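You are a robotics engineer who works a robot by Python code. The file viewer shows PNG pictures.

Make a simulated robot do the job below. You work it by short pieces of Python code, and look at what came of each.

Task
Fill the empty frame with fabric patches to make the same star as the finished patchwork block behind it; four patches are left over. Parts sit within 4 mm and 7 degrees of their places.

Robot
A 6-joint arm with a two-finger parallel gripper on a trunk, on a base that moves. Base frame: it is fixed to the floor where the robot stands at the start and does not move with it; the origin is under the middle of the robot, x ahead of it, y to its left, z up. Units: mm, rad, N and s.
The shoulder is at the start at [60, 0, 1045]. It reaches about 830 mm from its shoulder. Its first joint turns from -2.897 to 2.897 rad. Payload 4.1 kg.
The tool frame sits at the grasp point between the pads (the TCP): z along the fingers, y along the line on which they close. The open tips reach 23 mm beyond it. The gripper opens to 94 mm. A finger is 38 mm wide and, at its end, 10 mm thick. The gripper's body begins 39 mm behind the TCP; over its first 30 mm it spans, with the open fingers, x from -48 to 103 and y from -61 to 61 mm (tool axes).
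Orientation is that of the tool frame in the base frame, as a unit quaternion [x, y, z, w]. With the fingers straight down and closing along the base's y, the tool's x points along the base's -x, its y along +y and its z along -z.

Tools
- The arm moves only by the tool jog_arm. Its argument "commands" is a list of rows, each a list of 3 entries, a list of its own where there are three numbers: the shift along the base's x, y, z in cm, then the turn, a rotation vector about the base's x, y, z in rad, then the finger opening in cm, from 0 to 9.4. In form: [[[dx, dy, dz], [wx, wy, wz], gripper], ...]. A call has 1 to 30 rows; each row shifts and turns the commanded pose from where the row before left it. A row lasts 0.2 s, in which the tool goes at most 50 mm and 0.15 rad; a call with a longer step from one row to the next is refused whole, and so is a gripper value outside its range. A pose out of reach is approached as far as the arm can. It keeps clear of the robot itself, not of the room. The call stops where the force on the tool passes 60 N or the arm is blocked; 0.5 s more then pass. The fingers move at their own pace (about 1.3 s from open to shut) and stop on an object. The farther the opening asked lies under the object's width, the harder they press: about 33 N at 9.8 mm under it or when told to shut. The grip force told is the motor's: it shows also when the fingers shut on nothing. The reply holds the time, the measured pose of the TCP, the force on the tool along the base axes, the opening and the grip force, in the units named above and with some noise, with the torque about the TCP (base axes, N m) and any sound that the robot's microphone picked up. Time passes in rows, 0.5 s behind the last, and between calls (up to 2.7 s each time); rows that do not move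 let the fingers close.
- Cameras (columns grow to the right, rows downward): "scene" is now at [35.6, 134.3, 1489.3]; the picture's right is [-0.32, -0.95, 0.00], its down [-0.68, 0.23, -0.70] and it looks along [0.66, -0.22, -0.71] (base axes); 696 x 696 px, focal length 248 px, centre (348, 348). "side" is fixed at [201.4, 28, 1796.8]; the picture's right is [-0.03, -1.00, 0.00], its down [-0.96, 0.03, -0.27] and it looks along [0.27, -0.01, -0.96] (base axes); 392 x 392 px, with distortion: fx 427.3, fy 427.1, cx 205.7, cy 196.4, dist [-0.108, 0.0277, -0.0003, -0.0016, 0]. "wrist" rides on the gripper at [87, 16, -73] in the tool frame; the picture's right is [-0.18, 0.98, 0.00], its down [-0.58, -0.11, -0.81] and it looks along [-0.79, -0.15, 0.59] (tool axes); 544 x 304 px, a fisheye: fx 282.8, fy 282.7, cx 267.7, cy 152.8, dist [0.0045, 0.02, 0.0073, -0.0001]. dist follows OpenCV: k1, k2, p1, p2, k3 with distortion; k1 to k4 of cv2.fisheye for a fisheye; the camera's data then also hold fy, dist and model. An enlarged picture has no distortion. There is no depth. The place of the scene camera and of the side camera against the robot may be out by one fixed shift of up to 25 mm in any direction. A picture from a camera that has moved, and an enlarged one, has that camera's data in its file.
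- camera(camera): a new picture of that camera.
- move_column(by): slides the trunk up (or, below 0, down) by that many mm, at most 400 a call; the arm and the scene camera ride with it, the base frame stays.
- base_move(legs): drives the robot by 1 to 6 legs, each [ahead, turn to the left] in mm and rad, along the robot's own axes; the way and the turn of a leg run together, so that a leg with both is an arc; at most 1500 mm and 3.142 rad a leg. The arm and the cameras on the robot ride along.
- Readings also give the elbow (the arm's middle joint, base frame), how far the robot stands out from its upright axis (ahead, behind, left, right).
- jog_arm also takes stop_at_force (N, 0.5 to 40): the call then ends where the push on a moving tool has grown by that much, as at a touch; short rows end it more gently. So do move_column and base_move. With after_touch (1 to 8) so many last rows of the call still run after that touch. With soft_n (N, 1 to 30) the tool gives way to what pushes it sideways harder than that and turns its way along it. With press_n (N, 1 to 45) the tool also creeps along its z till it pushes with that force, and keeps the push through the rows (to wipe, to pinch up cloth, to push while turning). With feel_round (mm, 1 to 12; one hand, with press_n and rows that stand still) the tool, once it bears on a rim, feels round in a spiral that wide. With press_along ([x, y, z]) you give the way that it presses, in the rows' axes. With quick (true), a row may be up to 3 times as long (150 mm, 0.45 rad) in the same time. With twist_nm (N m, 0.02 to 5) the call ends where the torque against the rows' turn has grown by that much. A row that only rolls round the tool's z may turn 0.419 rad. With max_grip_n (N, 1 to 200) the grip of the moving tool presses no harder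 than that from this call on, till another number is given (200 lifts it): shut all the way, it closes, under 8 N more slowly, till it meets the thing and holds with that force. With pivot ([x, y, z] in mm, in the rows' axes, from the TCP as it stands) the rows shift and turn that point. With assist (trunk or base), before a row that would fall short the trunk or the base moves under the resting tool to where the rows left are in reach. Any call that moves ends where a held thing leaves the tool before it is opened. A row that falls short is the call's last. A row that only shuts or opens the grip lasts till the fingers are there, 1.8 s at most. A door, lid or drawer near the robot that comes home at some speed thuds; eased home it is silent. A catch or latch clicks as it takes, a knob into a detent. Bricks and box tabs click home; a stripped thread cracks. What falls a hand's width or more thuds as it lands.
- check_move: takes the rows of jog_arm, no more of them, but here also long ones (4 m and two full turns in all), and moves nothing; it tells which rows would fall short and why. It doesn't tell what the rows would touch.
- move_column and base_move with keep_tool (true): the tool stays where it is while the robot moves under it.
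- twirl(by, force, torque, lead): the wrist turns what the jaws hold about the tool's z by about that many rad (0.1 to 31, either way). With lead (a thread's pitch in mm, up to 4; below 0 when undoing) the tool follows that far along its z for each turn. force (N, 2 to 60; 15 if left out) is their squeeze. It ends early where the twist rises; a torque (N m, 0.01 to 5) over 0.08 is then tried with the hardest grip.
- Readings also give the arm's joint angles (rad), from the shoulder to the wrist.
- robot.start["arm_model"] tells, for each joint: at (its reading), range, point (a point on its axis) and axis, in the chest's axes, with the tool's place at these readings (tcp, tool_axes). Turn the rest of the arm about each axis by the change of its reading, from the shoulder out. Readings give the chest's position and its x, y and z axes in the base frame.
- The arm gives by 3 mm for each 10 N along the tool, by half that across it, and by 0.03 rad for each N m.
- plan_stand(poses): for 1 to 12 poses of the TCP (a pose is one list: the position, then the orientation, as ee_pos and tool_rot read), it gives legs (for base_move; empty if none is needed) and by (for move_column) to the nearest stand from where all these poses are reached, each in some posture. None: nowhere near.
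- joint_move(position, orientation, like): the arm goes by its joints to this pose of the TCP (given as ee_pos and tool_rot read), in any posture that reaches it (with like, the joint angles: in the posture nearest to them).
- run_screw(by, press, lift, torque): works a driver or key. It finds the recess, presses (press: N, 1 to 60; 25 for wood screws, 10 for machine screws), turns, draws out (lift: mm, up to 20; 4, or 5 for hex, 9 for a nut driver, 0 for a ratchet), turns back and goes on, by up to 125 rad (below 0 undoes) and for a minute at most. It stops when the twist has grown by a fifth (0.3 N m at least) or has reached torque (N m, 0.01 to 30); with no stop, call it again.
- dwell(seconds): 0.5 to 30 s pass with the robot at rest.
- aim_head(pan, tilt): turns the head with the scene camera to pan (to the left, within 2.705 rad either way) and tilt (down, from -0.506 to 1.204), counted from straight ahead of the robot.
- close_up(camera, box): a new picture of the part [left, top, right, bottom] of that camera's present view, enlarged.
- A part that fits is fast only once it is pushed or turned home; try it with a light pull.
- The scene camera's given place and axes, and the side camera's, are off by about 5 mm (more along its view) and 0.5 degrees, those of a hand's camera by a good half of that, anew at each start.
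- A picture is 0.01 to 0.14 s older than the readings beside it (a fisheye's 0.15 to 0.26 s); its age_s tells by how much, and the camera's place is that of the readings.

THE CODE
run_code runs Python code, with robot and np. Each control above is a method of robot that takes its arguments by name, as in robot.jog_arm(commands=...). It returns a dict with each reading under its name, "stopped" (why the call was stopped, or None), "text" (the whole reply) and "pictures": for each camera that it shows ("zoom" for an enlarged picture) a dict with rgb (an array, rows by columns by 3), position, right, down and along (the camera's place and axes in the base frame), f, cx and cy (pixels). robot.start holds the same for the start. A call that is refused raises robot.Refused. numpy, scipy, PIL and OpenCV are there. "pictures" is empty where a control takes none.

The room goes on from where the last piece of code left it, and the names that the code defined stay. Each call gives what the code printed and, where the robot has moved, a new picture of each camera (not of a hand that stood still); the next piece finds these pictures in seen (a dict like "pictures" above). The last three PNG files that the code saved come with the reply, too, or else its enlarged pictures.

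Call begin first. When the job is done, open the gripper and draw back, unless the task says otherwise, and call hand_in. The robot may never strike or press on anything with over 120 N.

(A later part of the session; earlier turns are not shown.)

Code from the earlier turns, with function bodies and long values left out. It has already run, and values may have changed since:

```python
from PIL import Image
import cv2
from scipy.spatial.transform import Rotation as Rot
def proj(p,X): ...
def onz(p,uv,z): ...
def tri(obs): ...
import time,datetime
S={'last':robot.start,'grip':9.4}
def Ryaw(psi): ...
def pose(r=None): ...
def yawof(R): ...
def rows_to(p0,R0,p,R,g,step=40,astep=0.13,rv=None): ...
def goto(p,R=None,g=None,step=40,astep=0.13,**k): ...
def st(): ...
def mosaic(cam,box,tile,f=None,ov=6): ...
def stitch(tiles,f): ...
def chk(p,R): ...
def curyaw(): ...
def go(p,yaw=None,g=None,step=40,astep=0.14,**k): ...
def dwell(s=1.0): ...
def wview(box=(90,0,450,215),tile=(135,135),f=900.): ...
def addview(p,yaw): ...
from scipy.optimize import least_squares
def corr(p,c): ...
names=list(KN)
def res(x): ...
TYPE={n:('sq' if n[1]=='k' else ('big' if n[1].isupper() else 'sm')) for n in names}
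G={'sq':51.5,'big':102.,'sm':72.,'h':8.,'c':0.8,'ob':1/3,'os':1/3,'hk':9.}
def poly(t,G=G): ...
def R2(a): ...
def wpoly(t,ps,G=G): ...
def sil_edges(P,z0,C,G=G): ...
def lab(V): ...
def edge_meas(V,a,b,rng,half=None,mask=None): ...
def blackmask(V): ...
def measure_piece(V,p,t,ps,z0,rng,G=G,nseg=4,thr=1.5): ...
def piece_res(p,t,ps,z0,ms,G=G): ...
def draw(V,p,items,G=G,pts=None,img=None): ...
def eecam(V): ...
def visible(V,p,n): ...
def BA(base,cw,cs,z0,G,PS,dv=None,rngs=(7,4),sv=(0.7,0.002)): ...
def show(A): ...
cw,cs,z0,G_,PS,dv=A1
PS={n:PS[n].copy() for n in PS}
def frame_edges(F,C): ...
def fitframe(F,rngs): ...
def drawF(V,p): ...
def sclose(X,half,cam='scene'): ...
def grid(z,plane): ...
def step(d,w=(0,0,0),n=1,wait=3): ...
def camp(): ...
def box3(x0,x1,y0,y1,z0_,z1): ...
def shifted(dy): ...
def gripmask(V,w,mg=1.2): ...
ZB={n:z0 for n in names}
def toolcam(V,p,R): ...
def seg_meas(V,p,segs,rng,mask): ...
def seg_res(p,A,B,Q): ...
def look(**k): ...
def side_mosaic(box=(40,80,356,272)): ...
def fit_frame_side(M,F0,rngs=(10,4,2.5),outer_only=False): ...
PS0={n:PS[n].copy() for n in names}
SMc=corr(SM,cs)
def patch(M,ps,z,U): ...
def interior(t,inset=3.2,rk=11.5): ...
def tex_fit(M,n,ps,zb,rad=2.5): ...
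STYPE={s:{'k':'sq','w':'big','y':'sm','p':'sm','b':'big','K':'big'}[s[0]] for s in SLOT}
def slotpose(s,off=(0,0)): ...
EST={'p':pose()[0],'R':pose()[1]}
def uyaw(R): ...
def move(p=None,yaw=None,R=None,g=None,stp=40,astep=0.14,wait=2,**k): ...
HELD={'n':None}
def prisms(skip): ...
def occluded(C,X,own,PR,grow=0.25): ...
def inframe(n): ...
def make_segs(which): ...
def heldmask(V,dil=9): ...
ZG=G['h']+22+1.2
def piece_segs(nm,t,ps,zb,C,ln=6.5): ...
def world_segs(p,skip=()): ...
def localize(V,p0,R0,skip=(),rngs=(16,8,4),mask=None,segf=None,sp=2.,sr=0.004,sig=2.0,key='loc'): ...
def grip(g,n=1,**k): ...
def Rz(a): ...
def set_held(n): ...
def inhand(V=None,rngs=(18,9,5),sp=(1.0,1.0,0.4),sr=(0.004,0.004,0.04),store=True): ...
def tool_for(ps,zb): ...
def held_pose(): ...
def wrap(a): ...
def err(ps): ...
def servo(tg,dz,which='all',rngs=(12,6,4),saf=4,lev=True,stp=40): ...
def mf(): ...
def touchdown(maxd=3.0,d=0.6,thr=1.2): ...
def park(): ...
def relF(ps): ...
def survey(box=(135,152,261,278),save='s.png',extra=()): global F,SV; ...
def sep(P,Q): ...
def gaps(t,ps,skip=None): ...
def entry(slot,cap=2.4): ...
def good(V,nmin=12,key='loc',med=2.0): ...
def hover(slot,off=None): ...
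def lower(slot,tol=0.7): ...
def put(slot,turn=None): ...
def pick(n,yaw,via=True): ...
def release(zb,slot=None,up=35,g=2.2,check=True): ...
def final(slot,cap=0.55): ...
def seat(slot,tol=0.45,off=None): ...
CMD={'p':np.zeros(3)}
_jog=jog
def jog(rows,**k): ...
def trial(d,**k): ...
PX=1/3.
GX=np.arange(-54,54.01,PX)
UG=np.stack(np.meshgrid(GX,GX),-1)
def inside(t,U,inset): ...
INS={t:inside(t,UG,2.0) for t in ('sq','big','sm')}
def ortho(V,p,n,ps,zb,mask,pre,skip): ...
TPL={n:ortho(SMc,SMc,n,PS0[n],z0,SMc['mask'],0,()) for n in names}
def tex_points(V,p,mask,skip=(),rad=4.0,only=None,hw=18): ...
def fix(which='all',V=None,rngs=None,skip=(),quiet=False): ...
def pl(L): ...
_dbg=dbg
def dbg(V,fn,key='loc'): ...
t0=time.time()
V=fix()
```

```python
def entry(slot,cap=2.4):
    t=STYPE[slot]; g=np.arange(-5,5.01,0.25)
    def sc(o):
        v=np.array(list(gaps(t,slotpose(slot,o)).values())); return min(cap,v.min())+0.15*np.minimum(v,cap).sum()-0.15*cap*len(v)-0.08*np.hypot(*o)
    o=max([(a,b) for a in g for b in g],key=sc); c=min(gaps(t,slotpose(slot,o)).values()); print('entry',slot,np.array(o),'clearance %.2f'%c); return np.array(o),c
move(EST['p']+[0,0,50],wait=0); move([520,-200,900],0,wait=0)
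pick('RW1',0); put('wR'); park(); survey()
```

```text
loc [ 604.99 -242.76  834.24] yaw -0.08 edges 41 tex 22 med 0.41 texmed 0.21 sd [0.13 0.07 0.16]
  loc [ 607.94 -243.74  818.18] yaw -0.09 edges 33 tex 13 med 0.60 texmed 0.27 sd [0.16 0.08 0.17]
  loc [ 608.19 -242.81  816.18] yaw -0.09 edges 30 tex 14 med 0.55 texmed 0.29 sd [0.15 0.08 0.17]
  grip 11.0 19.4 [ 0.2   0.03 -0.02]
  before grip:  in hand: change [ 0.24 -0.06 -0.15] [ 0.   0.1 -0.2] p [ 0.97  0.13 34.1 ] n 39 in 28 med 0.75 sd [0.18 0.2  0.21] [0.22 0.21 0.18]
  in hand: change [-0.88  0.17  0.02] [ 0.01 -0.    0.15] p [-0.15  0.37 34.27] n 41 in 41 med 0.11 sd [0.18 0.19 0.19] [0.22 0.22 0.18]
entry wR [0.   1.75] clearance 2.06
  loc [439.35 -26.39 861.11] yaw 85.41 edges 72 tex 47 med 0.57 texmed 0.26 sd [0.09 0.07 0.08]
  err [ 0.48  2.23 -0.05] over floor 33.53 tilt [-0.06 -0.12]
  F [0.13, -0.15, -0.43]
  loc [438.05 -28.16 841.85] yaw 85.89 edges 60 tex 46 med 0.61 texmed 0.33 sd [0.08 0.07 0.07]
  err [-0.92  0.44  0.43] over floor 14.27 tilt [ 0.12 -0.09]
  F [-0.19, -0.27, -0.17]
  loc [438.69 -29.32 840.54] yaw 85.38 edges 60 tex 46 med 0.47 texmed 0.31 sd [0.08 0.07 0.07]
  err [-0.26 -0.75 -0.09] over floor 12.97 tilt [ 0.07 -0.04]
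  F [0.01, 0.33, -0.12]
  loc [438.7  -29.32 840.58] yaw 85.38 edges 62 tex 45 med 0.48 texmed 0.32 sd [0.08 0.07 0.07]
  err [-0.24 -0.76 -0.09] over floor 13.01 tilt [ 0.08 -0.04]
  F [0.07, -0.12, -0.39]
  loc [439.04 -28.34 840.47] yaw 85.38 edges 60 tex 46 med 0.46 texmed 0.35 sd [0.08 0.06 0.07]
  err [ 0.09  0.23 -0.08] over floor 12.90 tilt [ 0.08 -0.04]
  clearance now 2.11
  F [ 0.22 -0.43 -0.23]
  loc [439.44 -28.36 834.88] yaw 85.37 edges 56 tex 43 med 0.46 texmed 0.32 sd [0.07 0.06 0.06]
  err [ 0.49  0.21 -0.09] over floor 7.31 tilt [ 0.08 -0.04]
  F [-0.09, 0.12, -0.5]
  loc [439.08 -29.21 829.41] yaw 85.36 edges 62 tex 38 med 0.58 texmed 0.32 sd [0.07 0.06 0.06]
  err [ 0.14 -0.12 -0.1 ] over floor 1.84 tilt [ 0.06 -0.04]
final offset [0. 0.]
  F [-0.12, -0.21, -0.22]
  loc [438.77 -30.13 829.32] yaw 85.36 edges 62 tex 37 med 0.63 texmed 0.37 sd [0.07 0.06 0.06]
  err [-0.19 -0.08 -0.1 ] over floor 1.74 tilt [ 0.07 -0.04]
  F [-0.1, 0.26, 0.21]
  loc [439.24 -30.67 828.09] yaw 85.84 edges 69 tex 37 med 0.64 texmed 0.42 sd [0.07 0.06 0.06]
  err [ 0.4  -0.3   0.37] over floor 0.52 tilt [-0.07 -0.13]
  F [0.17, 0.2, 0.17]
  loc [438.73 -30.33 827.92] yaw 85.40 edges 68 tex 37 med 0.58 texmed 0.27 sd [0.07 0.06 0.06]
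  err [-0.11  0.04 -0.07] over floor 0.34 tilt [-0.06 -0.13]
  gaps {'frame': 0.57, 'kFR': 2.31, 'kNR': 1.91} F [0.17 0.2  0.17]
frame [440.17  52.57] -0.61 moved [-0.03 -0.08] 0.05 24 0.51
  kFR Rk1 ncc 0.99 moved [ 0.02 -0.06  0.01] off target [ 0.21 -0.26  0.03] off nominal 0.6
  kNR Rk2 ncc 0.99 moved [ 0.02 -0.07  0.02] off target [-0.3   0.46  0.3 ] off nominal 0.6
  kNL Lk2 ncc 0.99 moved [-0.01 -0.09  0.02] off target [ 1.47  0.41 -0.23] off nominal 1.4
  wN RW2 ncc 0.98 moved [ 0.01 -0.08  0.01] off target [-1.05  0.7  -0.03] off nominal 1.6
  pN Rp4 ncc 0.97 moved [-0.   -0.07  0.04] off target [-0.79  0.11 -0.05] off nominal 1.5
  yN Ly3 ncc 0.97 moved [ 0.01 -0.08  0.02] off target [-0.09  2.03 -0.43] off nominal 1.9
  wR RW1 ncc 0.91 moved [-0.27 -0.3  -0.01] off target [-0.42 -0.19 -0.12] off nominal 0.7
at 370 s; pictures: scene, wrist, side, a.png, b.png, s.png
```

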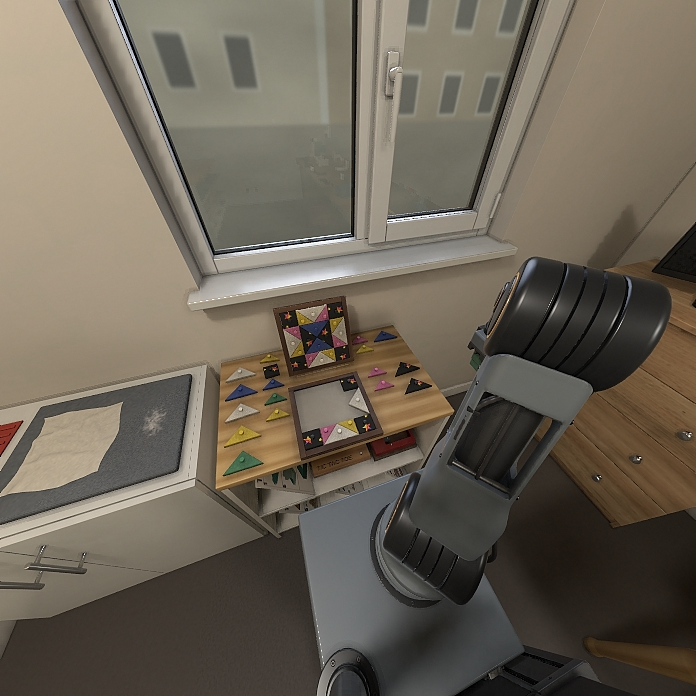

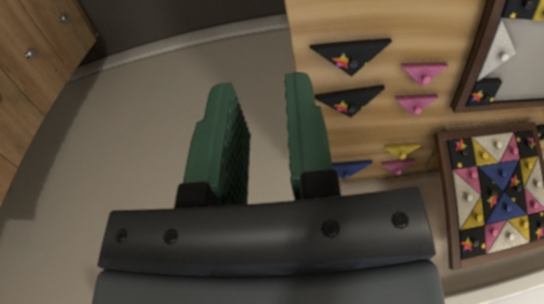

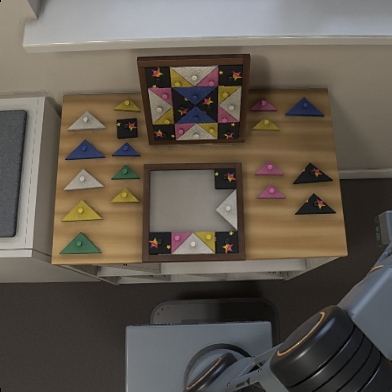

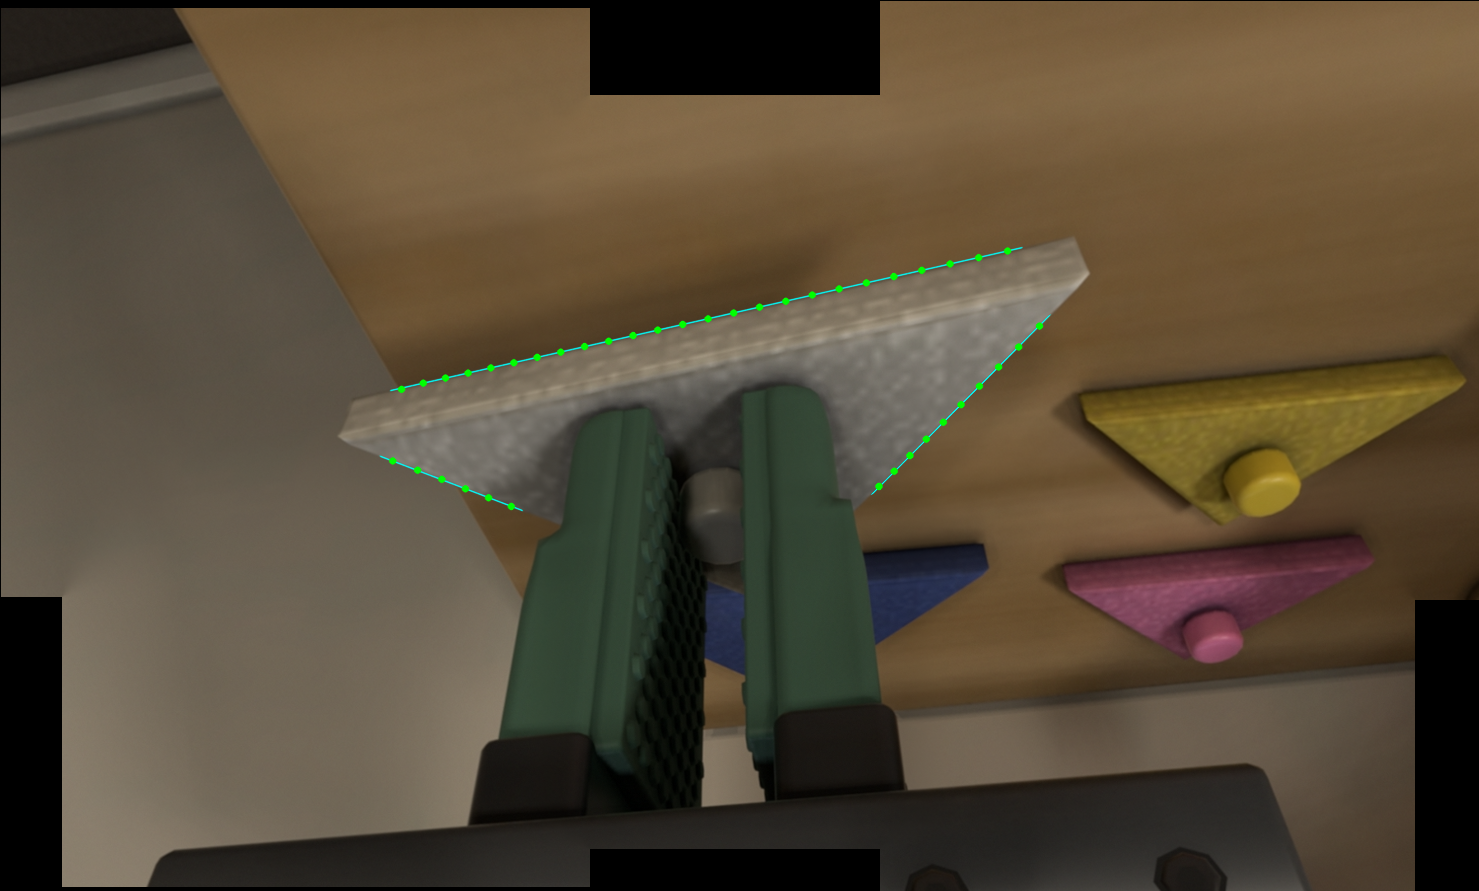

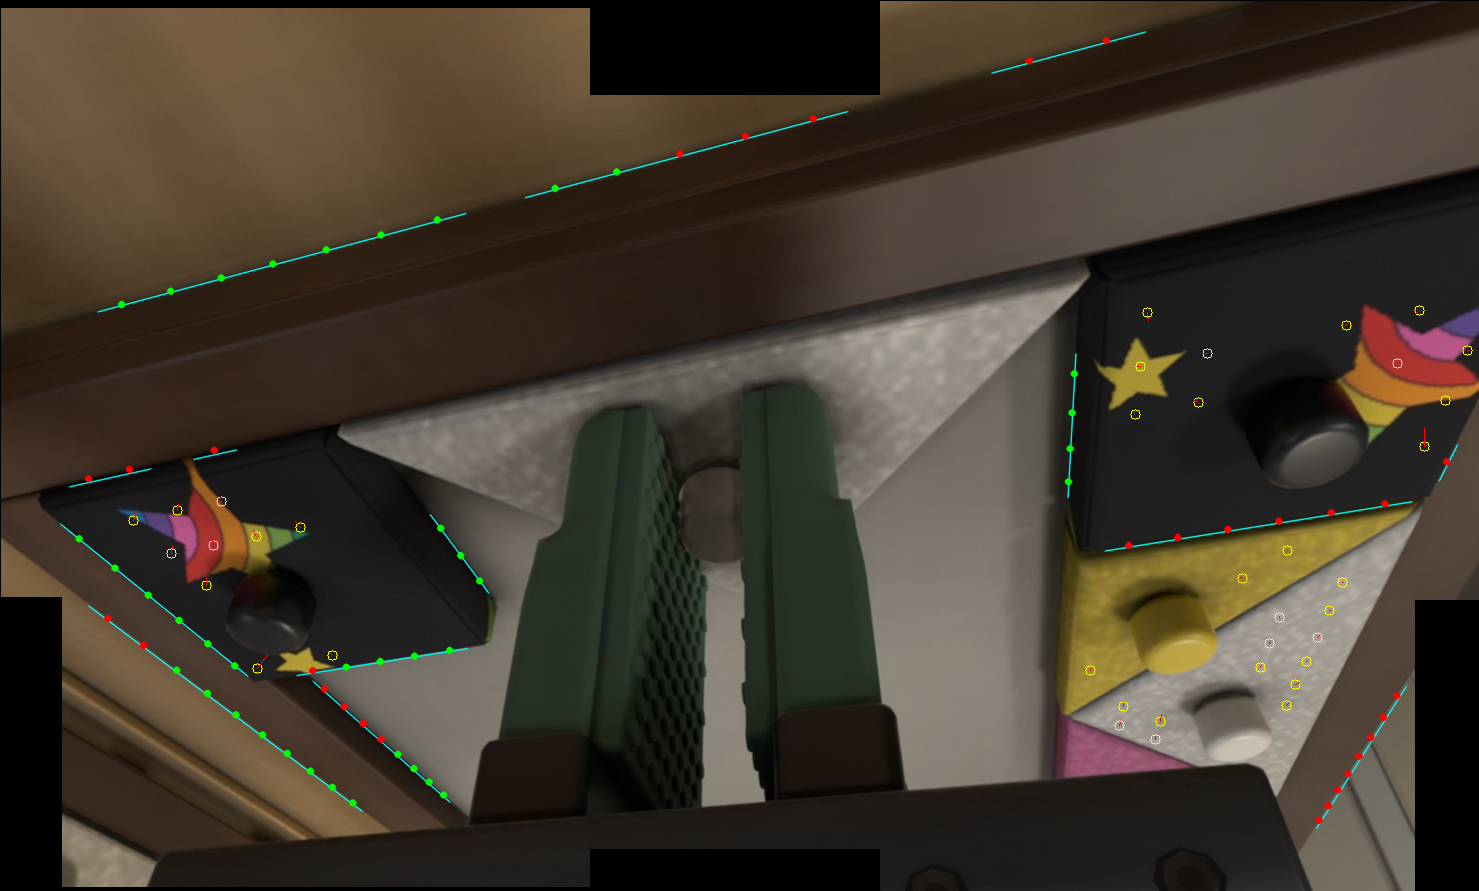

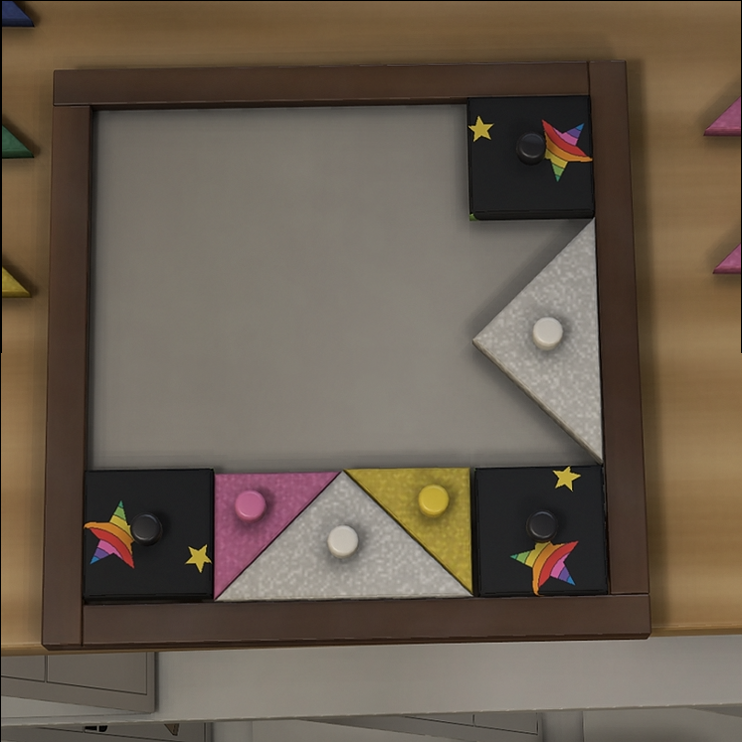

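```python
VERB=[False]
_pl=pl
def pl(L):
    if VERB[0]: _pl(L)
pick('Rp3',0); put('pR'); park(); survey()
move([430,50,960],0,wait=0)
pick('Ly2',0); put('yR'); park(); survey()
```

```text
grip 10.9 16.4 [-0.08 -0.01  0.14]
  before grip:  in hand: change [-0.2   0.38  0.17] [ 0.    0.02 -0.07] p [-0.2   0.22 34.06] n 21 in 20 med 0.16 sd [0.28 0.27 0.36] [0.23 0.22 0.25]
  in hand: change [-0.32  0.45  0.35] [-0.01  0.04 -0.22] p [-0.31  0.29 34.24] n 24 in 24 med 0.15 sd [0.25 0.23 0.28] [0.23 0.23 0.26]
entry pR [1.5 4. ] clearance 2.43
  err [ 0.7   0.12 -0.37] over floor 32.95 tilt [ 0.1  -0.04]
  F [0.12, -0.18, -0.1]
  err [ 0.04 -0.61  0.23] over floor 14.80 tilt [ 0.09 -0.12]
  clearance now 1.95
  F [ 0.15  0.5  -0.06]
  err [-0.94 -0.77  0.22] over floor 7.05 tilt [ 0.09 -0.13]
  F [-0.08, 0.19, 0.08]
  err [-0.24  0.52  0.22] over floor 2.19 tilt [ 0.09 -0.13]
final offset [0. 0.]
  F [-0.3, 0.28, -0.23]
  err [-0.37 -0.24 -0.26] over floor 0.89 tilt [ 0.13 -0.01]
  F [-0.21, -0.04, 0.09]
  err [-0.16  0.68  0.18] over floor 0.82 tilt [ 0.2  -0.06]
STOPPED stopped in row 3: the force on the tool changed by as much as was asked; the commanded pose now lies on the row's line, as far along as the tool got
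  F [0.45, 0.68, 1.42]
  err [-0.46 -0.04  0.18] over floor 0.12 tilt [ 0.2  -0.06]
  gaps {'frame': 0.82, 'kNR': 0.56, 'yN': 3.18, 'wR': 0.96} F [0.45 0.68 1.42]
frame [440.17  52.58] -0.61 moved [0. 0.] 0.00 24 0.51
  kFR Rk1 ncc 0.99 moved [ 0.    0.   -0.01] off target [ 0.21 -0.26  0.02] off nominal 0.6
  kNR Rk2 ncc 0.99 moved [-0.14  0.01 -0.18] off target [-0.45  0.46  0.12] off nominal 0.7
  kNL Lk2 ncc 0.99 moved [0. 0. 0.] off target [ 1.47  0.4  -0.23] off nominal 1.4
  wN RW2 ncc 0.98 moved [-0. -0.  0.] off target [-1.05  0.7  -0.03] off nominal 1.6
  pN Rp4 ncc 0.97 moved [-0.01 -0.   -0.02] off target [-0.8   0.11 -0.08] off nominal 1.5
  yN Ly3 ncc 0.97 moved [ 0.   -0.    0.01] off target [-0.09  2.03 -0.41] off nominal 1.9
  wR RW1 ncc 0.91 moved [-0. -0. -0.] off target [-0.43 -0.19 -0.13] off nominal 0.7
  pR Rp3 ncc 0.93 moved [-0.3  -0.28 -0.15] off target [-0.77 -0.33  0.03] off nominal 1.5
  grip 10.9 19.4 [0.08 0.12 0.25]
  before grip:  in hand: change [-0.19  0.11  0.14] [-0.    0.01 -0.05] p [-0.33  0.12 34.53] n 21 in 21 med 0.16 sd [0.27 0.25 0.34] [0.23 0.22 0.25]
  in hand: change [0.04 0.49 0.05] [ 0.01  0.01 -0.18] p [-0.1   0.5  34.44] n 24 in 24 med 0.12 sd [0.25 0.22 0.27] [0.23 0.23 0.26]
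entry yR [-1.5  3. ] clearance 2.44
  err [-0.09 -1.16 -0.15] over floor 34.41 tilt [0.48 0.08]
  F [0.02, -0.75, -0.19]
  err [ 0.49  0.18 -0.15] over floor 13.91 tilt [-0.13 -0.24]
  clearance now 1.92
  F [ 0.13  0.07 -0.49]
  err [ 1.41 -0.07 -0.15] over floor 7.73 tilt [-0.12 -0.23]
  F [-0.04, -0.16, -0.01]
  err [-0.45 -0.16  0.42] over floor 1.25 tilt [-0.11 -0.22]
final offset [0. 0.]
  F [-0.1, -0.11, -0.19]
  err [ 0.2   0.11 -0.16] over floor 1.33 tilt [-0.12 -0.21]
  F [0.09, 0.2, 0.03]
  err [ 0.82  0.32 -0.16] over floor 0.19 tilt [-0.11 -0.21]
  F [-0.09, -0.05, -0.03]
  err [-0.82  0.42 -0.16] over floor 0.00 tilt [-0.11 -0.21]
  F [0.28, 0.46, 0.23]
  err [-0.02 -0.41  0.23] over floor -0.23 tilt [-0.12 -0.21]
  gaps {'frame': 0.57, 'kFR': 0.83, 'wR': 1.01, 'pR': 3.05} F [0.28 0.46 0.23]
frame [440.16  52.57] -0.61 moved [-0.01 -0.01] -0.00 24 0.51
  kFR Rk1 ncc 0.99 moved [ 0.05  0.01 -0.01] off target [ 0.28 -0.23  0.02] off nominal 0.6
  kNR Rk2 ncc 0.99 moved [0. 0. 0.] off target [-0.43  0.46  0.12] off nominal 0.7
  kNL Lk2 ncc 0.99 moved [0. 0. 0.] off target [ 1.47  0.4  -0.22] off nominal 1.4
  wN RW2 ncc 0.98 moved [0. 0. 0.] off target [-1.04  0.69 -0.02] off nominal 1.5
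  pN Rp4 ncc 0.97 moved [-0.    0.    0.01] off target [-0.79  0.11 -0.06] off nominal 1.5
  yN Ly3 ncc 0.97 moved [-0.    0.01 -0.  ] off target [-0.08  2.04 -0.41] off nominal 1.9
  wR RW1 ncc 0.92 moved [-0.07 -0.12  0.14] off target [-0.48 -0.31  0.02] off nominal 0.8
  pR Rp3 ncc 0.92 moved [-0.    0.   -0.01] off target [-0.75 -0.33  0.03] off nominal 1.5
  yR Ly2 ncc 0.94 moved [-0.37 -0.11 -0.09] off target [-0.36 -0.52  0.14] off nominal 1.2
at 429 s; pictures: scene, wrist, side, a.png, b.png, s.png
```

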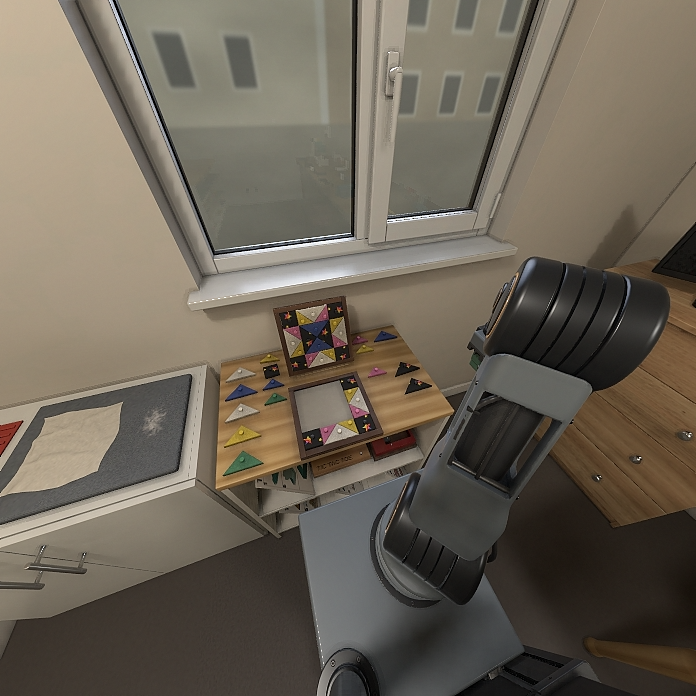

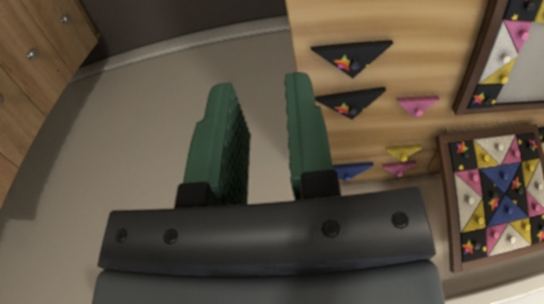

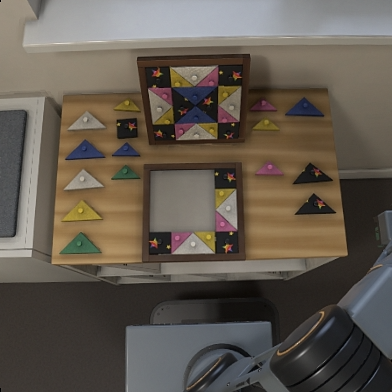

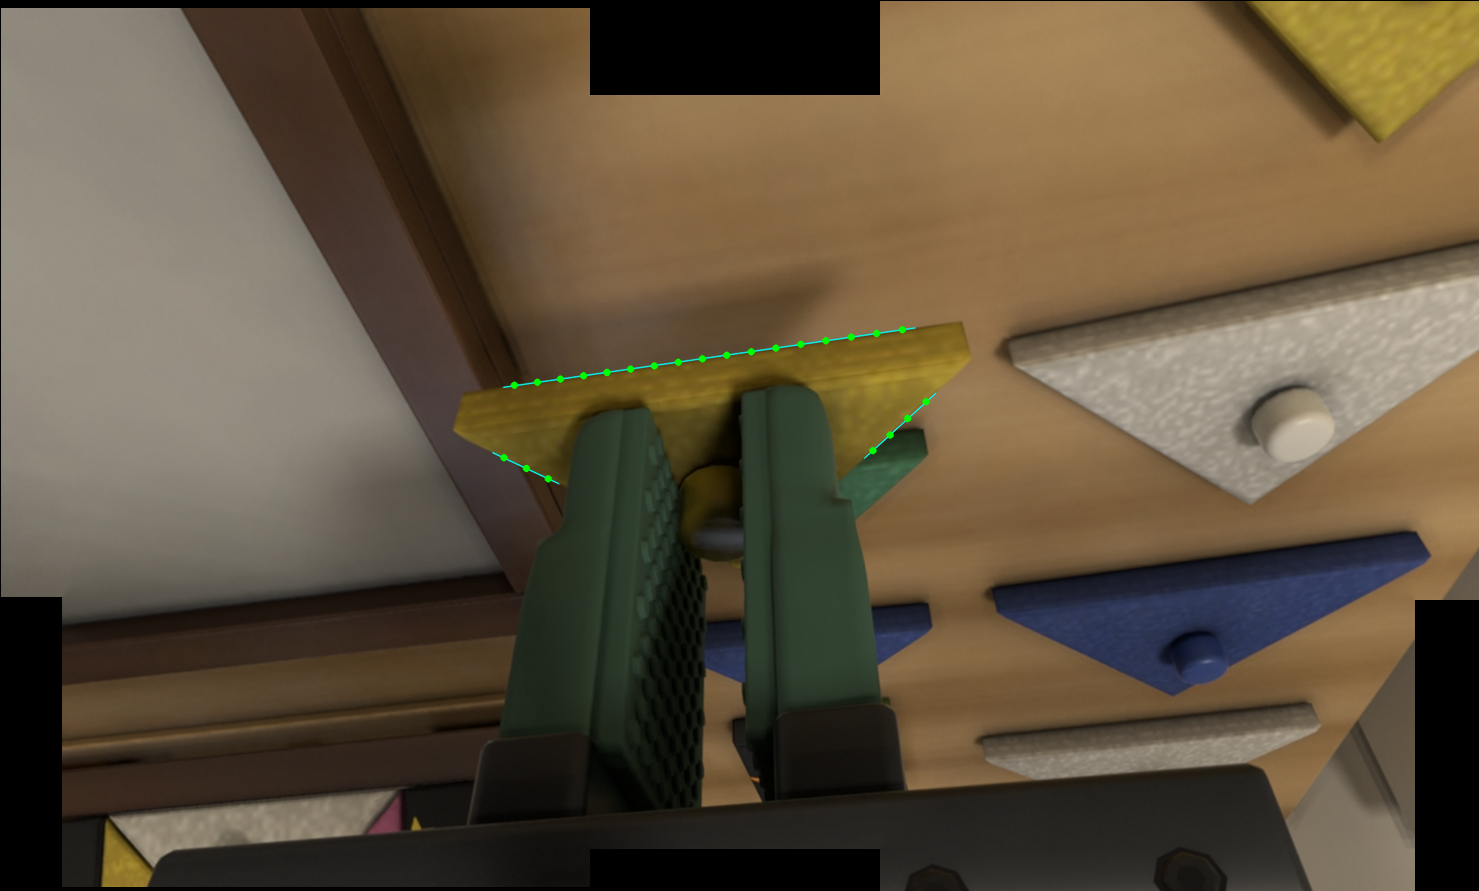

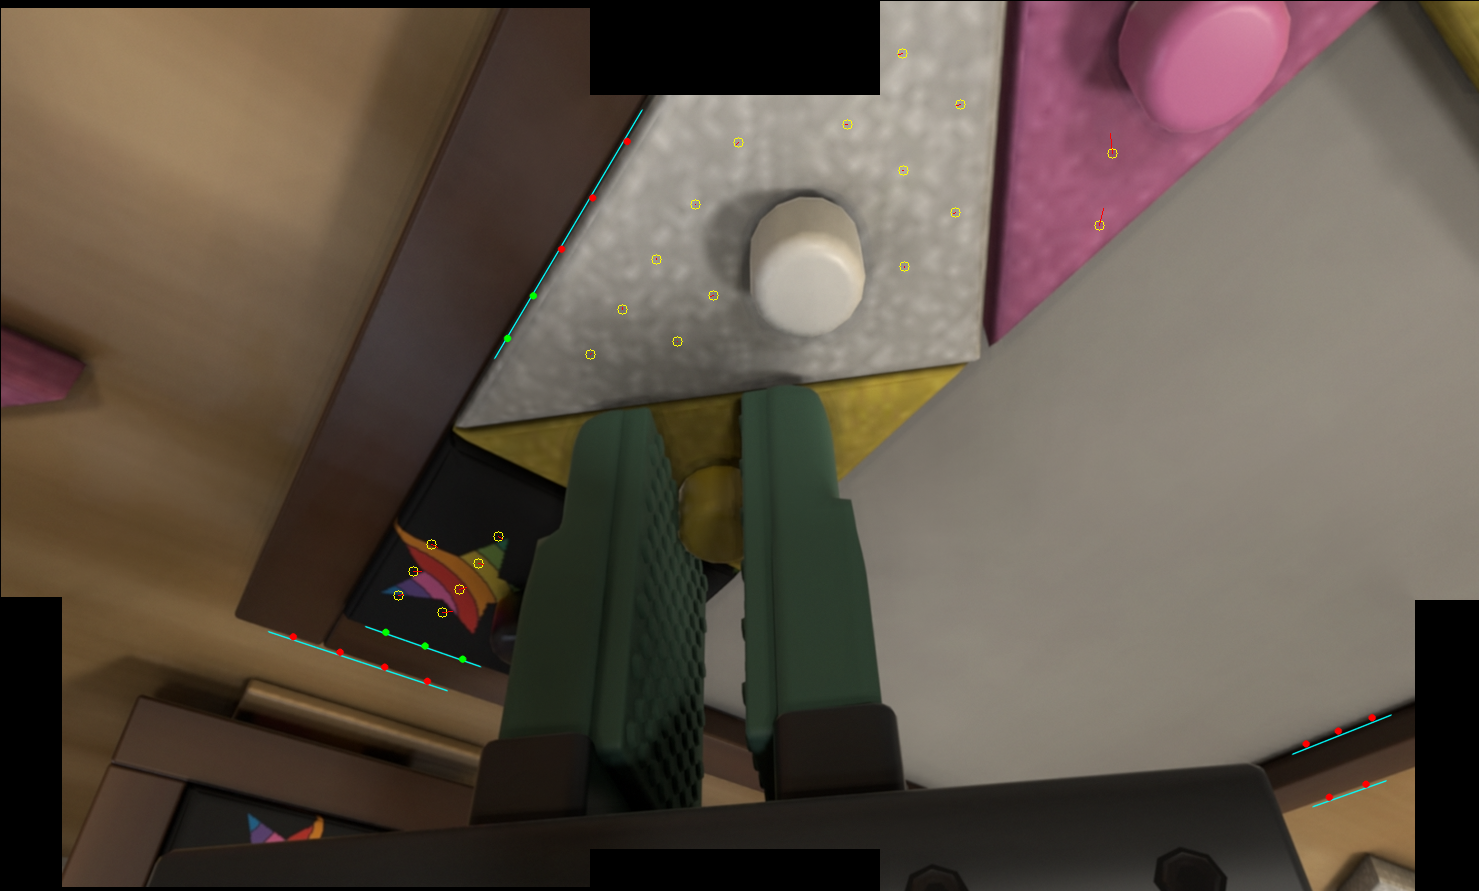

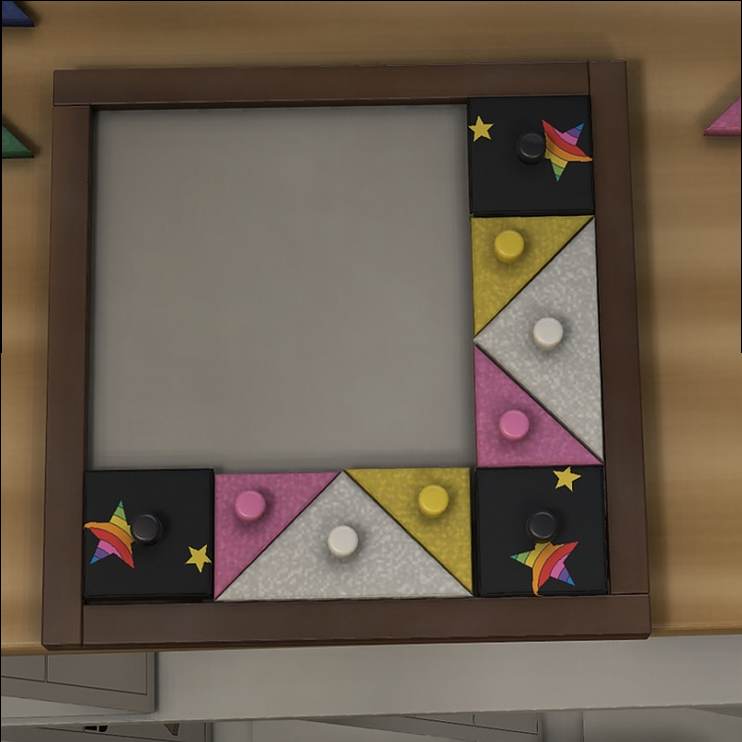

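```python
r=robot.base_move(legs=[[48,0]]); S['last']=r; print(r['text'])
dwell(1.0); EST['p'],EST['R']=pose(); st()
c=robot.close_up(camera='side',box=[120,235,290,330])['pictures']['zoom']; Image.fromarray(c['rgb']).save('a.png')
```

```text
clock: 430.4
ee_pos: [378.6, -329.8, 1001.3]
tool_rot: [0.0, 1.0, 0.0, -0.003]
contact_force: [0.5, -0.6, 0.2]
wrist_torque: [-0.01, -0.02, 0.02]
width: 22.0
grasp_force: 0.1
joint angles: [0.88, 0.295, 0.0, 1.859, -0.007, 0.991, -0.878]
elbow: [188.3, -97.2, 1332.4]
trunk travel left (down, up): [-475.0, 115.0]
robot x, y, heading: [48.9, 0.9, -0.004]
stands out: [386.0, 255.0, 272.0, 384.0]
chest position: [45.9, 0.5, 1045.0]
chest axes: [[1.0, -0.0001, 0.0008], [0.0001, 1.0, 0.0], [-0.0008, 0.0, 1.0]]
head pan, tilt: [-0.325, 0.794]
t 431.4 p [ 378.2 -327.5 1001.6] yaw -0.0 z [-0.006, 0.0, -1.0] F [-0.8, -0.3, 0.1] w 22.0 gf 0.1 q [0.88, 0.295, 0.0, 1.859, -0.005, 0.991, -0.878]
at 431 s; pictures: scene, wrist, side, a.png
```

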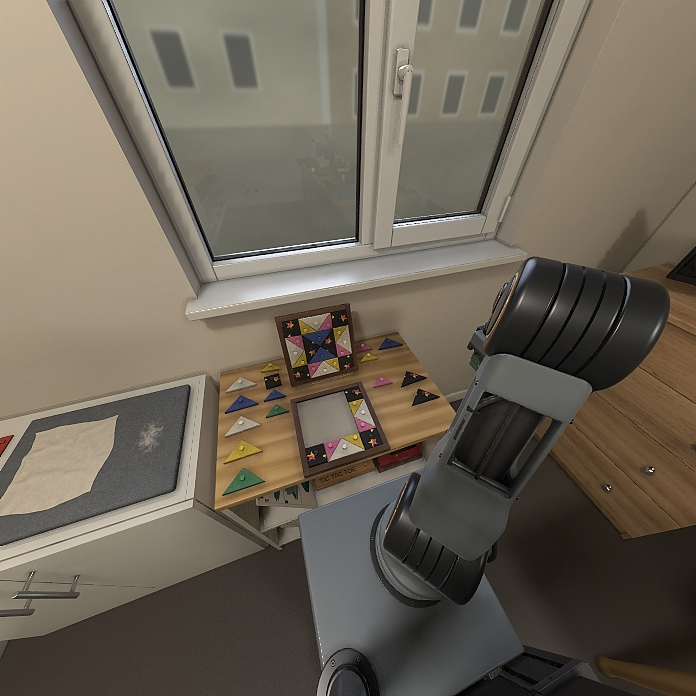

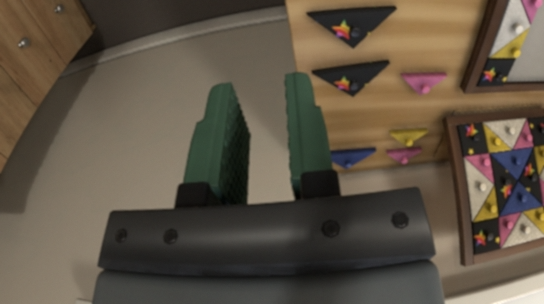

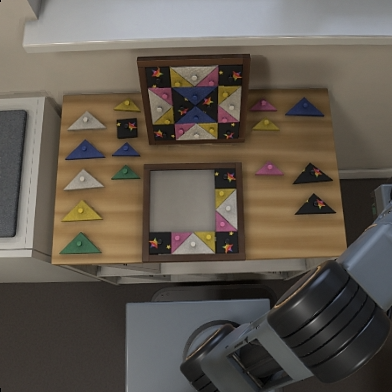

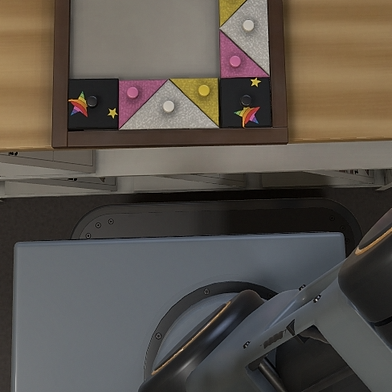

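```python
def boxpts(x0,x1,y0,y1,z0_,z1,d=6):
    ax=[np.linspace(a,b,max(2,int(abs(b-a)/d)+1)) for a,b in ((x0,x1),(y0,y1),(z0_,z1))]
    return np.stack(np.meshgrid(*ax),-1).reshape(-1,3)
def cylpts(r,h0,h1):
    a=np.linspace(0,2*np.pi,32,endpoint=False); return np.array([[r*np.cos(t),r*np.sin(t),h] for t in a for h in np.linspace(h0,h1,8)])
HAND={'fingers':boxpts(-20,20,-28,28,-39,22),'body':np.r_[boxpts(-29,29,-47,47,-95,-39),boxpts(-48,-28,-18,18,-92,-42)],'flange':cylpts(38,-177,-95),'camera':boxpts(68,108,-5,40,-98,-52)}
def armpts(p,R):
    out={k:p+R.apply(v) for k,v in HAND.items()}; W=p+R.apply([0,0,-177]); Sh=np.array(S['last']['chest position'])+[60,0,0]
    d=W-Sh; r=np.hypot(*d[:2]); D=np.linalg.norm(d); u=np.r_[d[:2]/r,0]; lat=np.array([-u[1],u[0],0])
    a=np.arccos(np.clip((339**2+D**2-314**2)/(2*339*D),-1,1))+np.arctan2(-d[2],r)
    f=-u*np.cos(a)+np.array([0,0,1])*np.sin(a); up=np.cross(f,lat)
    c=cylpts(42,-45,45); out['wrist']=W+c[:,:1]*f+c[:,1:2]*up+c[:,2:]*lat
    b=boxpts(0,300,-42,42,-42,42,14); out['forearm']=W+b[:,:1]*f+b[:,1:2]*lat+b[:,2:]*up
    return out,D
def dbox(X,lo,hi):
    q=np.maximum(lo-X,X-hi); return (np.linalg.norm(np.maximum(q,0),axis=1)+np.minimum(q.max(1),0)).min()
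bu=np.array([718-614.5,0,1007-795.]); bl=np.linalg.norm(bu); bu/=bl; bn=np.array([-bu[2],0,bu[0]])
def clear(p,R):
    A,D=armpts(np.array(p,float),R); res={}
    for k,X in A.items():
        B=np.c_[(X-[614.5,0,795])@bu,X[:,1],(X-[614.5,0,795])@bn]
        res[k+'-block']=min(dbox(B,np.array([0,-81.5,-21]),np.array([bl+2,160.5,0])),dbox(B,np.array([16,-65,0]),np.array([bl-16,144,13])),dbox(B,np.array([0,-62,-150]),np.array([bl,141,0])))
        res[k+'-sill']=dbox(X,np.array([716,-700,1051]),np.array([900,380,1084])); res[k+'-wall']=774-X[:,0].max()
    w=sorted(res,key=res.get)[:2]; return min(res.values()),{k:round(float(res[k])) for k in w},round(D)
def Rtilt(yaw,t): return Rz(np.radians(yaw))*Rot.from_euler('y',-np.radians(t))*Ryaw(0)
def grasp_pose(n,yaw,t,up=0.,xk=8.):
    R=Rtilt(yaw,t); hk=1.0+(17.5-xk)*np.sin(np.radians(t))
    return np.r_[PS[n][:2],ZB[n]+G['h']+hk+up]-R.apply([xk,0,22]),R
for n in ['Lk1','Ry']:
    for yaw in ((0,-20,-60,-90) if n[0]=='L' else (0,20,60,90)):
        print(n,yaw,[clear(np.r_[PS[n][:2],z0+ZG+up],Ryaw(np.radians(yaw)))[1:] for up in (0,18,30)])
for n in ['Ly1','LW1','Rp1','RB']:
    for t in (12,16):
        for yaw in (-20,0,15,30):
            print(n,t,yaw,[clear(*grasp_pose(n,yaw,t,up))[1:] for up in (0,14)])
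```

```text
Lk1 0 [({'body-block': 11, 'wrist-block': 18}, 602), ({'body-block': 11, 'wrist-sill': 13}, 600), ({'wrist-sill': 6, 'body-block': 11}, 600)]
Lk1 -20 [({'body-block': 3, 'wrist-block': 18}, 602), ({'body-block': 3, 'wrist-sill': 13}, 600), ({'body-block': 3, 'wrist-sill': 6}, 600)]
Lk1 -60 [({'body-block': 7, 'wrist-block': 18}, 602), ({'body-block': 7, 'wrist-sill': 13}, 600), ({'wrist-sill': 6, 'body-block': 7}, 600)]
Lk1 -90 [({'body-block': 10, 'wrist-block': 18}, 602), ({'body-block': 10, 'wrist-sill': 13}, 600), ({'wrist-sill': 6, 'body-block': 10}, 600)]
Ry 0 [({'body-block': 10, 'wrist-block': 16}, 577), ({'body-block': 10, 'wrist-sill': 16}, 576), ({'wrist-sill': 8, 'body-block': 10}, 575)]
Ry 20 [({'body-block': 3, 'wrist-block': 16}, 577), ({'body-block': 3, 'wrist-sill': 16}, 576), ({'body-block': 3, 'wrist-sill': 8}, 575)]
Ry 60 [({'body-block': 6, 'wrist-block': 16}, 577), ({'body-block': 6, 'wrist-sill': 16}, 576), ({'body-block': 6, 'wrist-sill': 8}, 575)]
Ry 90 [({'body-block': 9, 'wrist-block': 16}, 577), ({'body-block': 9, 'wrist-sill': 16}, 576), ({'wrist-sill': 8, 'body-block': 9}, 575)]
Ly1 12 -20 [({'body-wall': -2, 'fingers-wall': 8}, 637), ({'body-wall': -2, 'wrist-sill': 3}, 636)]
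Ly1 12 0 [({'body-wall': 2, 'wrist-block': 7}, 631), ({'body-wall': 2, 'wrist-sill': 3}, 630)]
Ly1 12 15 [({'body-wall': -1, 'wrist-block': 0}, 629), ({'body-wall': -1, 'body-block': 1}, 628)]
Ly1 12 30 [({'wrist-block': -7, 'forearm-block': -4}, 630), ({'wrist-block': -5, 'forearm-block': -4}, 629)]
Ly1 16 -20 [({'body-wall': 3, 'fingers-wall': 9}, 627), ({'body-wall': 3, 'wrist-sill': 7}, 626)]
Ly1 16 0 [({'body-wall': 7, 'body-block': 10}, 619), ({'body-wall': 7, 'wrist-sill': 8}, 618)]
Ly1 16 15 [({'wrist-block': -1, 'body-block': 1}, 616), ({'body-block': -2, 'wrist-block': 2}, 615)]
Ly1 16 30 [({'wrist-block': -8, 'flange-block': -1}, 617), ({'wrist-block': -7, 'flange-block': 1}, 616)]
LW1 12 -20 [({'wrist-sill': 29, 'forearm-sill': 35}, 645), ({'wrist-sill': 19, 'forearm-sill': 31}, 644)]
LW1 12 0 [({'wrist-sill': 31, 'forearm-sill': 36}, 638), ({'wrist-sill': 21, 'forearm-sill': 31}, 637)]
LW1 12 15 [({'wrist-sill': 30, 'forearm-sill': 34}, 634), ({'wrist-sill': 20, 'forearm-sill': 30}, 633)]
LW1 12 30 [({'wrist-sill': 28, 'forearm-sill': 32}, 633), ({'wrist-sill': 18, 'forearm-sill': 27}, 632)]
LW1 16 -20 [({'wrist-sill': 39, 'forearm-sill': 45}, 637), ({'wrist-sill': 30, 'forearm-sill': 41}, 636)]
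LW1 16 0 [({'wrist-sill': 41, 'forearm-sill': 47}, 626), ({'wrist-sill': 32, 'forearm-sill': 42}, 625)]
LW1 16 15 [({'wrist-sill': 41, 'forearm-sill': 45}, 621), ({'wrist-sill': 31, 'forearm-sill': 41}, 620)]
LW1 16 30 [({'wrist-sill': 38, 'forearm-sill': 41}, 620), ({'wrist-sill': 28, 'forearm-sill': 36}, 619)]
Rp1 12 -20 [({'camera-block': -10, 'wrist-block': -3}, 597), ({'camera-block': -9, 'body-block': -4}, 596)]
Rp1 12 0 [({'body-block': 7, 'wrist-block': 9}, 598), ({'body-block': 7, 'wrist-sill': 7}, 597)]
Rp1 12 15 [({'body-wall': 9, 'body-block': 11}, 601), ({'wrist-sill': 7, 'forearm-sill': 7}, 600)]
Rp1 12 30 [({'body-wall': 9, 'body-block': 11}, 606), ({'wrist-sill': 6, 'forearm-sill': 7}, 605)]
Rp1 16 -20 [({'camera-block': -9, 'wrist-block': -4}, 584), ({'camera-block': -10, 'body-block': -8}, 583)]
Rp1 16 0 [({'body-block': 7, 'wrist-block': 11}, 585), ({'body-block': 7, 'wrist-block': 13}, 583)]
Rp1 16 15 [({'body-block': 11, 'body-wall': 14}, 589), ({'body-block': 9, 'body-wall': 14}, 588)]
Rp1 16 30 [({'body-block': 11, 'body-wall': 13}, 597), ({'body-block': 10, 'wrist-sill': 11}, 595)]
RB 12 -20 [({'body-wall': 18, 'wrist-sill': 21}, 620), ({'wrist-sill': 8, 'forearm-sill': 9}, 619)]
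RB 12 0 [({'wrist-sill': 21, 'forearm-sill': 21}, 622), ({'wrist-sill': 9, 'forearm-sill': 10}, 621)]
RB 12 15 [({'body-wall': 19, 'wrist-sill': 20}, 627), ({'wrist-sill': 9, 'forearm-sill': 10}, 626)]
RB 12 30 [({'body-wall': 18, 'wrist-sill': 19}, 633), ({'wrist-sill': 6, 'forearm-sill': 7}, 632)]
RB 16 -20 [({'body-wall': 23, 'wrist-sill': 28}, 606), ({'wrist-sill': 16, 'forearm-sill': 20}, 605)]
RB 16 0 [({'body-wall': 27, 'wrist-sill': 29}, 610), ({'wrist-sill': 18, 'forearm-sill': 22}, 609)]
RB 16 15 [({'body-wall': 24, 'wrist-sill': 28}, 616), ({'wrist-sill': 16, 'forearm-sill': 20}, 615)]
RB 16 30 [({'body-wall': 23, 'wrist-sill': 26}, 625), ({'wrist-sill': 13, 'forearm-sill': 17}, 624)]
at 431 s; pictures: none, as the robot has not moved
```

```python
def safe_move(p,yaw=None,R=None,need=5,**k):
    R1=R if R is not None else (EST['R'] if yaw is None else Ryaw(np.radians(yaw)))
    from scipy.spatial.transform import Slerp
    sl=Slerp([0,1],Rot.concatenate([EST['R'],R1]))
    worst=min((clear(EST['p']+t*(np.array(p,float)-EST['p']),sl(t)) for t in np.linspace(0,1,9)[1:]),key=lambda c:c[0])
    assert worst[0]>=need,worst
    k.setdefault('stop_at_force',5)
    r=move(p,yaw,R=R,**k); assert not r['stopped']; return r
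def pick_far(n):
    c=PS[n][:2]; zg=ZB[n]+ZG
    move([540,c[1],zg+60],0,g=2.2,wait=0); move([590,c[1],zg+25],0,wait=5)
    V=fix(quiet=False); good(V)
    safe_move(np.r_[c,zg+15],0,wait=4); V=fix(quiet=False); good(V)
    safe_move(np.r_[c,zg+3],0,wait=4); V=fix(quiet=True); good(V,8)
    safe_move(np.r_[c,zg-0.2],wait=4); V=fix(quiet=False); good(V,8)
    if EST['p'][2]-zg>0.6: safe_move(np.r_[c,zg-0.2],wait=4); V=fix(quiet=False)
    r=grip(0.0,3,max_grip_n=20); print('  grip',r['width'],r['grasp_force'],mf()); assert 9<r['width']<13.5
    set_held(n)
    safe_move(np.r_[c,zg+14],wait=0,stp=7); safe_move(np.r_[c[0]-18,c[1],zg+26],wait=0); safe_move(np.r_[c[0]-60,c[1],zg+34],wait=0)
    move([490,c[1],zg+45],wait=4)
    V=inhand(); dbg(V,'a.png','hand'); good(V,10,'hand')
VERB[0]=True
move([450,-50,950],0,wait=0); move([480,200,920],0,wait=3)
pick_far('Lk1'); VERB[0]=False
put('kFL'); 
def park():
    p=EST['p']; move([min(p[0],520),p[1],max(p[2],900)],wait=0); move([380,-350,1000],0,wait=4)
park(); survey()
```

```text
est [590.   218.02 841.06] read [588.2 216.8 839.5]
  loc [587.45 217.95 838.91] yaw 0.16 edges 66 tex 44 med 0.46 texmed 0.26 sd [0.09 0.08 0.12]
  est [665.18 218.02 831.06] read [664.3 216.2 833.8]
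  loc [664.36 217.75 832.68] yaw 0.02 edges 37 tex 18 med 0.30 texmed 0.16 sd [0.14 0.09 0.16]
  est [665.18 218.02 815.86] read [665.8 216.4 815.8]
  loc [665.83 217.41 815.49] yaw 0.24 edges 34 tex 14 med 0.33 texmed 0.29 sd [0.16 0.1  0.17]
  grip 11.0 18.2 [-0.08 -0.11  0.25]
  in hand: change [-0.2   0.59  0.19] [ 0.01  0.03 -0.13] p [ 0.41 -0.06 33.75] n 29 in 29 med 0.11 sd [0.17 0.11 0.22] [0.21 0.23 0.2 ]
entry kFL [-2. -2.] clearance 2.49
  err [ 1.85 -1.86 -0.58] over floor 34.10 tilt [0.17 0.05]
  F [-0.02, 0.05, -0.35]
  err [-0.21 -0.51 -0.06] over floor 13.42 tilt [0.07 0.13]
  clearance now 2.67
  F [-0.2  -0.13 -0.31]
  err [-0.47  0.54 -0.09] over floor 9.41 tilt [0.08 0.13]
  F [0.32, -0.19, 0.96]
  err [ 0.29 -0.54  0.39] over floor 0.87 tilt [-0.24  0.3 ]
final offset [0. 0.]
  F [-0.15, -0.38, 0.39]
  err [ 0.14 -0.16 -0.06] over floor -0.10 tilt [-0.25  0.31]
  F [-0.17, -0.35, 0.7]
  err [ 0.04 -0.31 -0.06] over floor -0.31 tilt [-0.34  0.23]
  gaps {'frame': 0.42} F [-0.17 -0.35  0.7 ]
frame [440.15  52.57] -0.61 moved [-0.  0.] 0.00 24 0.51
  kFR Rk1 ncc 0.99 moved [0. 0. 0.] off target [ 0.28 -0.24  0.02] off nominal 0.7
  kNR Rk2 ncc 0.99 moved [0. 0. 0.] off target [-0.43  0.46  0.12] off nominal 0.7
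  kNL Lk2 ncc 0.99 moved [0. 0. 0.] off target [ 1.48  0.4  -0.22] off nominal 1.4
  wN RW2 ncc 0.98 moved [0. 0. 0.] off target [-1.03  0.69 -0.02] off nominal 1.5
  pN Rp4 ncc 0.97 moved [ 0.    0.   -0.02] off target [-0.79  0.11 -0.08] off nominal 1.5
  yN Ly3 ncc 0.97 moved [-0.01 -0.01 -0.02] off target [-0.08  2.03 -0.43] off nominal 1.9
  wR RW1 ncc 0.92 moved [-0.  0.  0.] off target [-0.48 -0.31  0.02] off nominal 0.8
  pR Rp3 ncc 0.93 moved [-0.   -0.    0.03] off target [-0.75 -0.34  0.06] off nominal 1.5
  yR Ly2 ncc 0.94 moved [ 0.   -0.    0.02] off target [-0.35 -0.52  0.16] off nominal 1.2
  kFL Lk1 ncc 0.98 moved [-0.06 -1.05  0.4 ] off target [ 0.   -1.36  0.34] off nominal 1.2
at 469 s; pictures: scene, wrist, side, a.png, b.png, s.png
```

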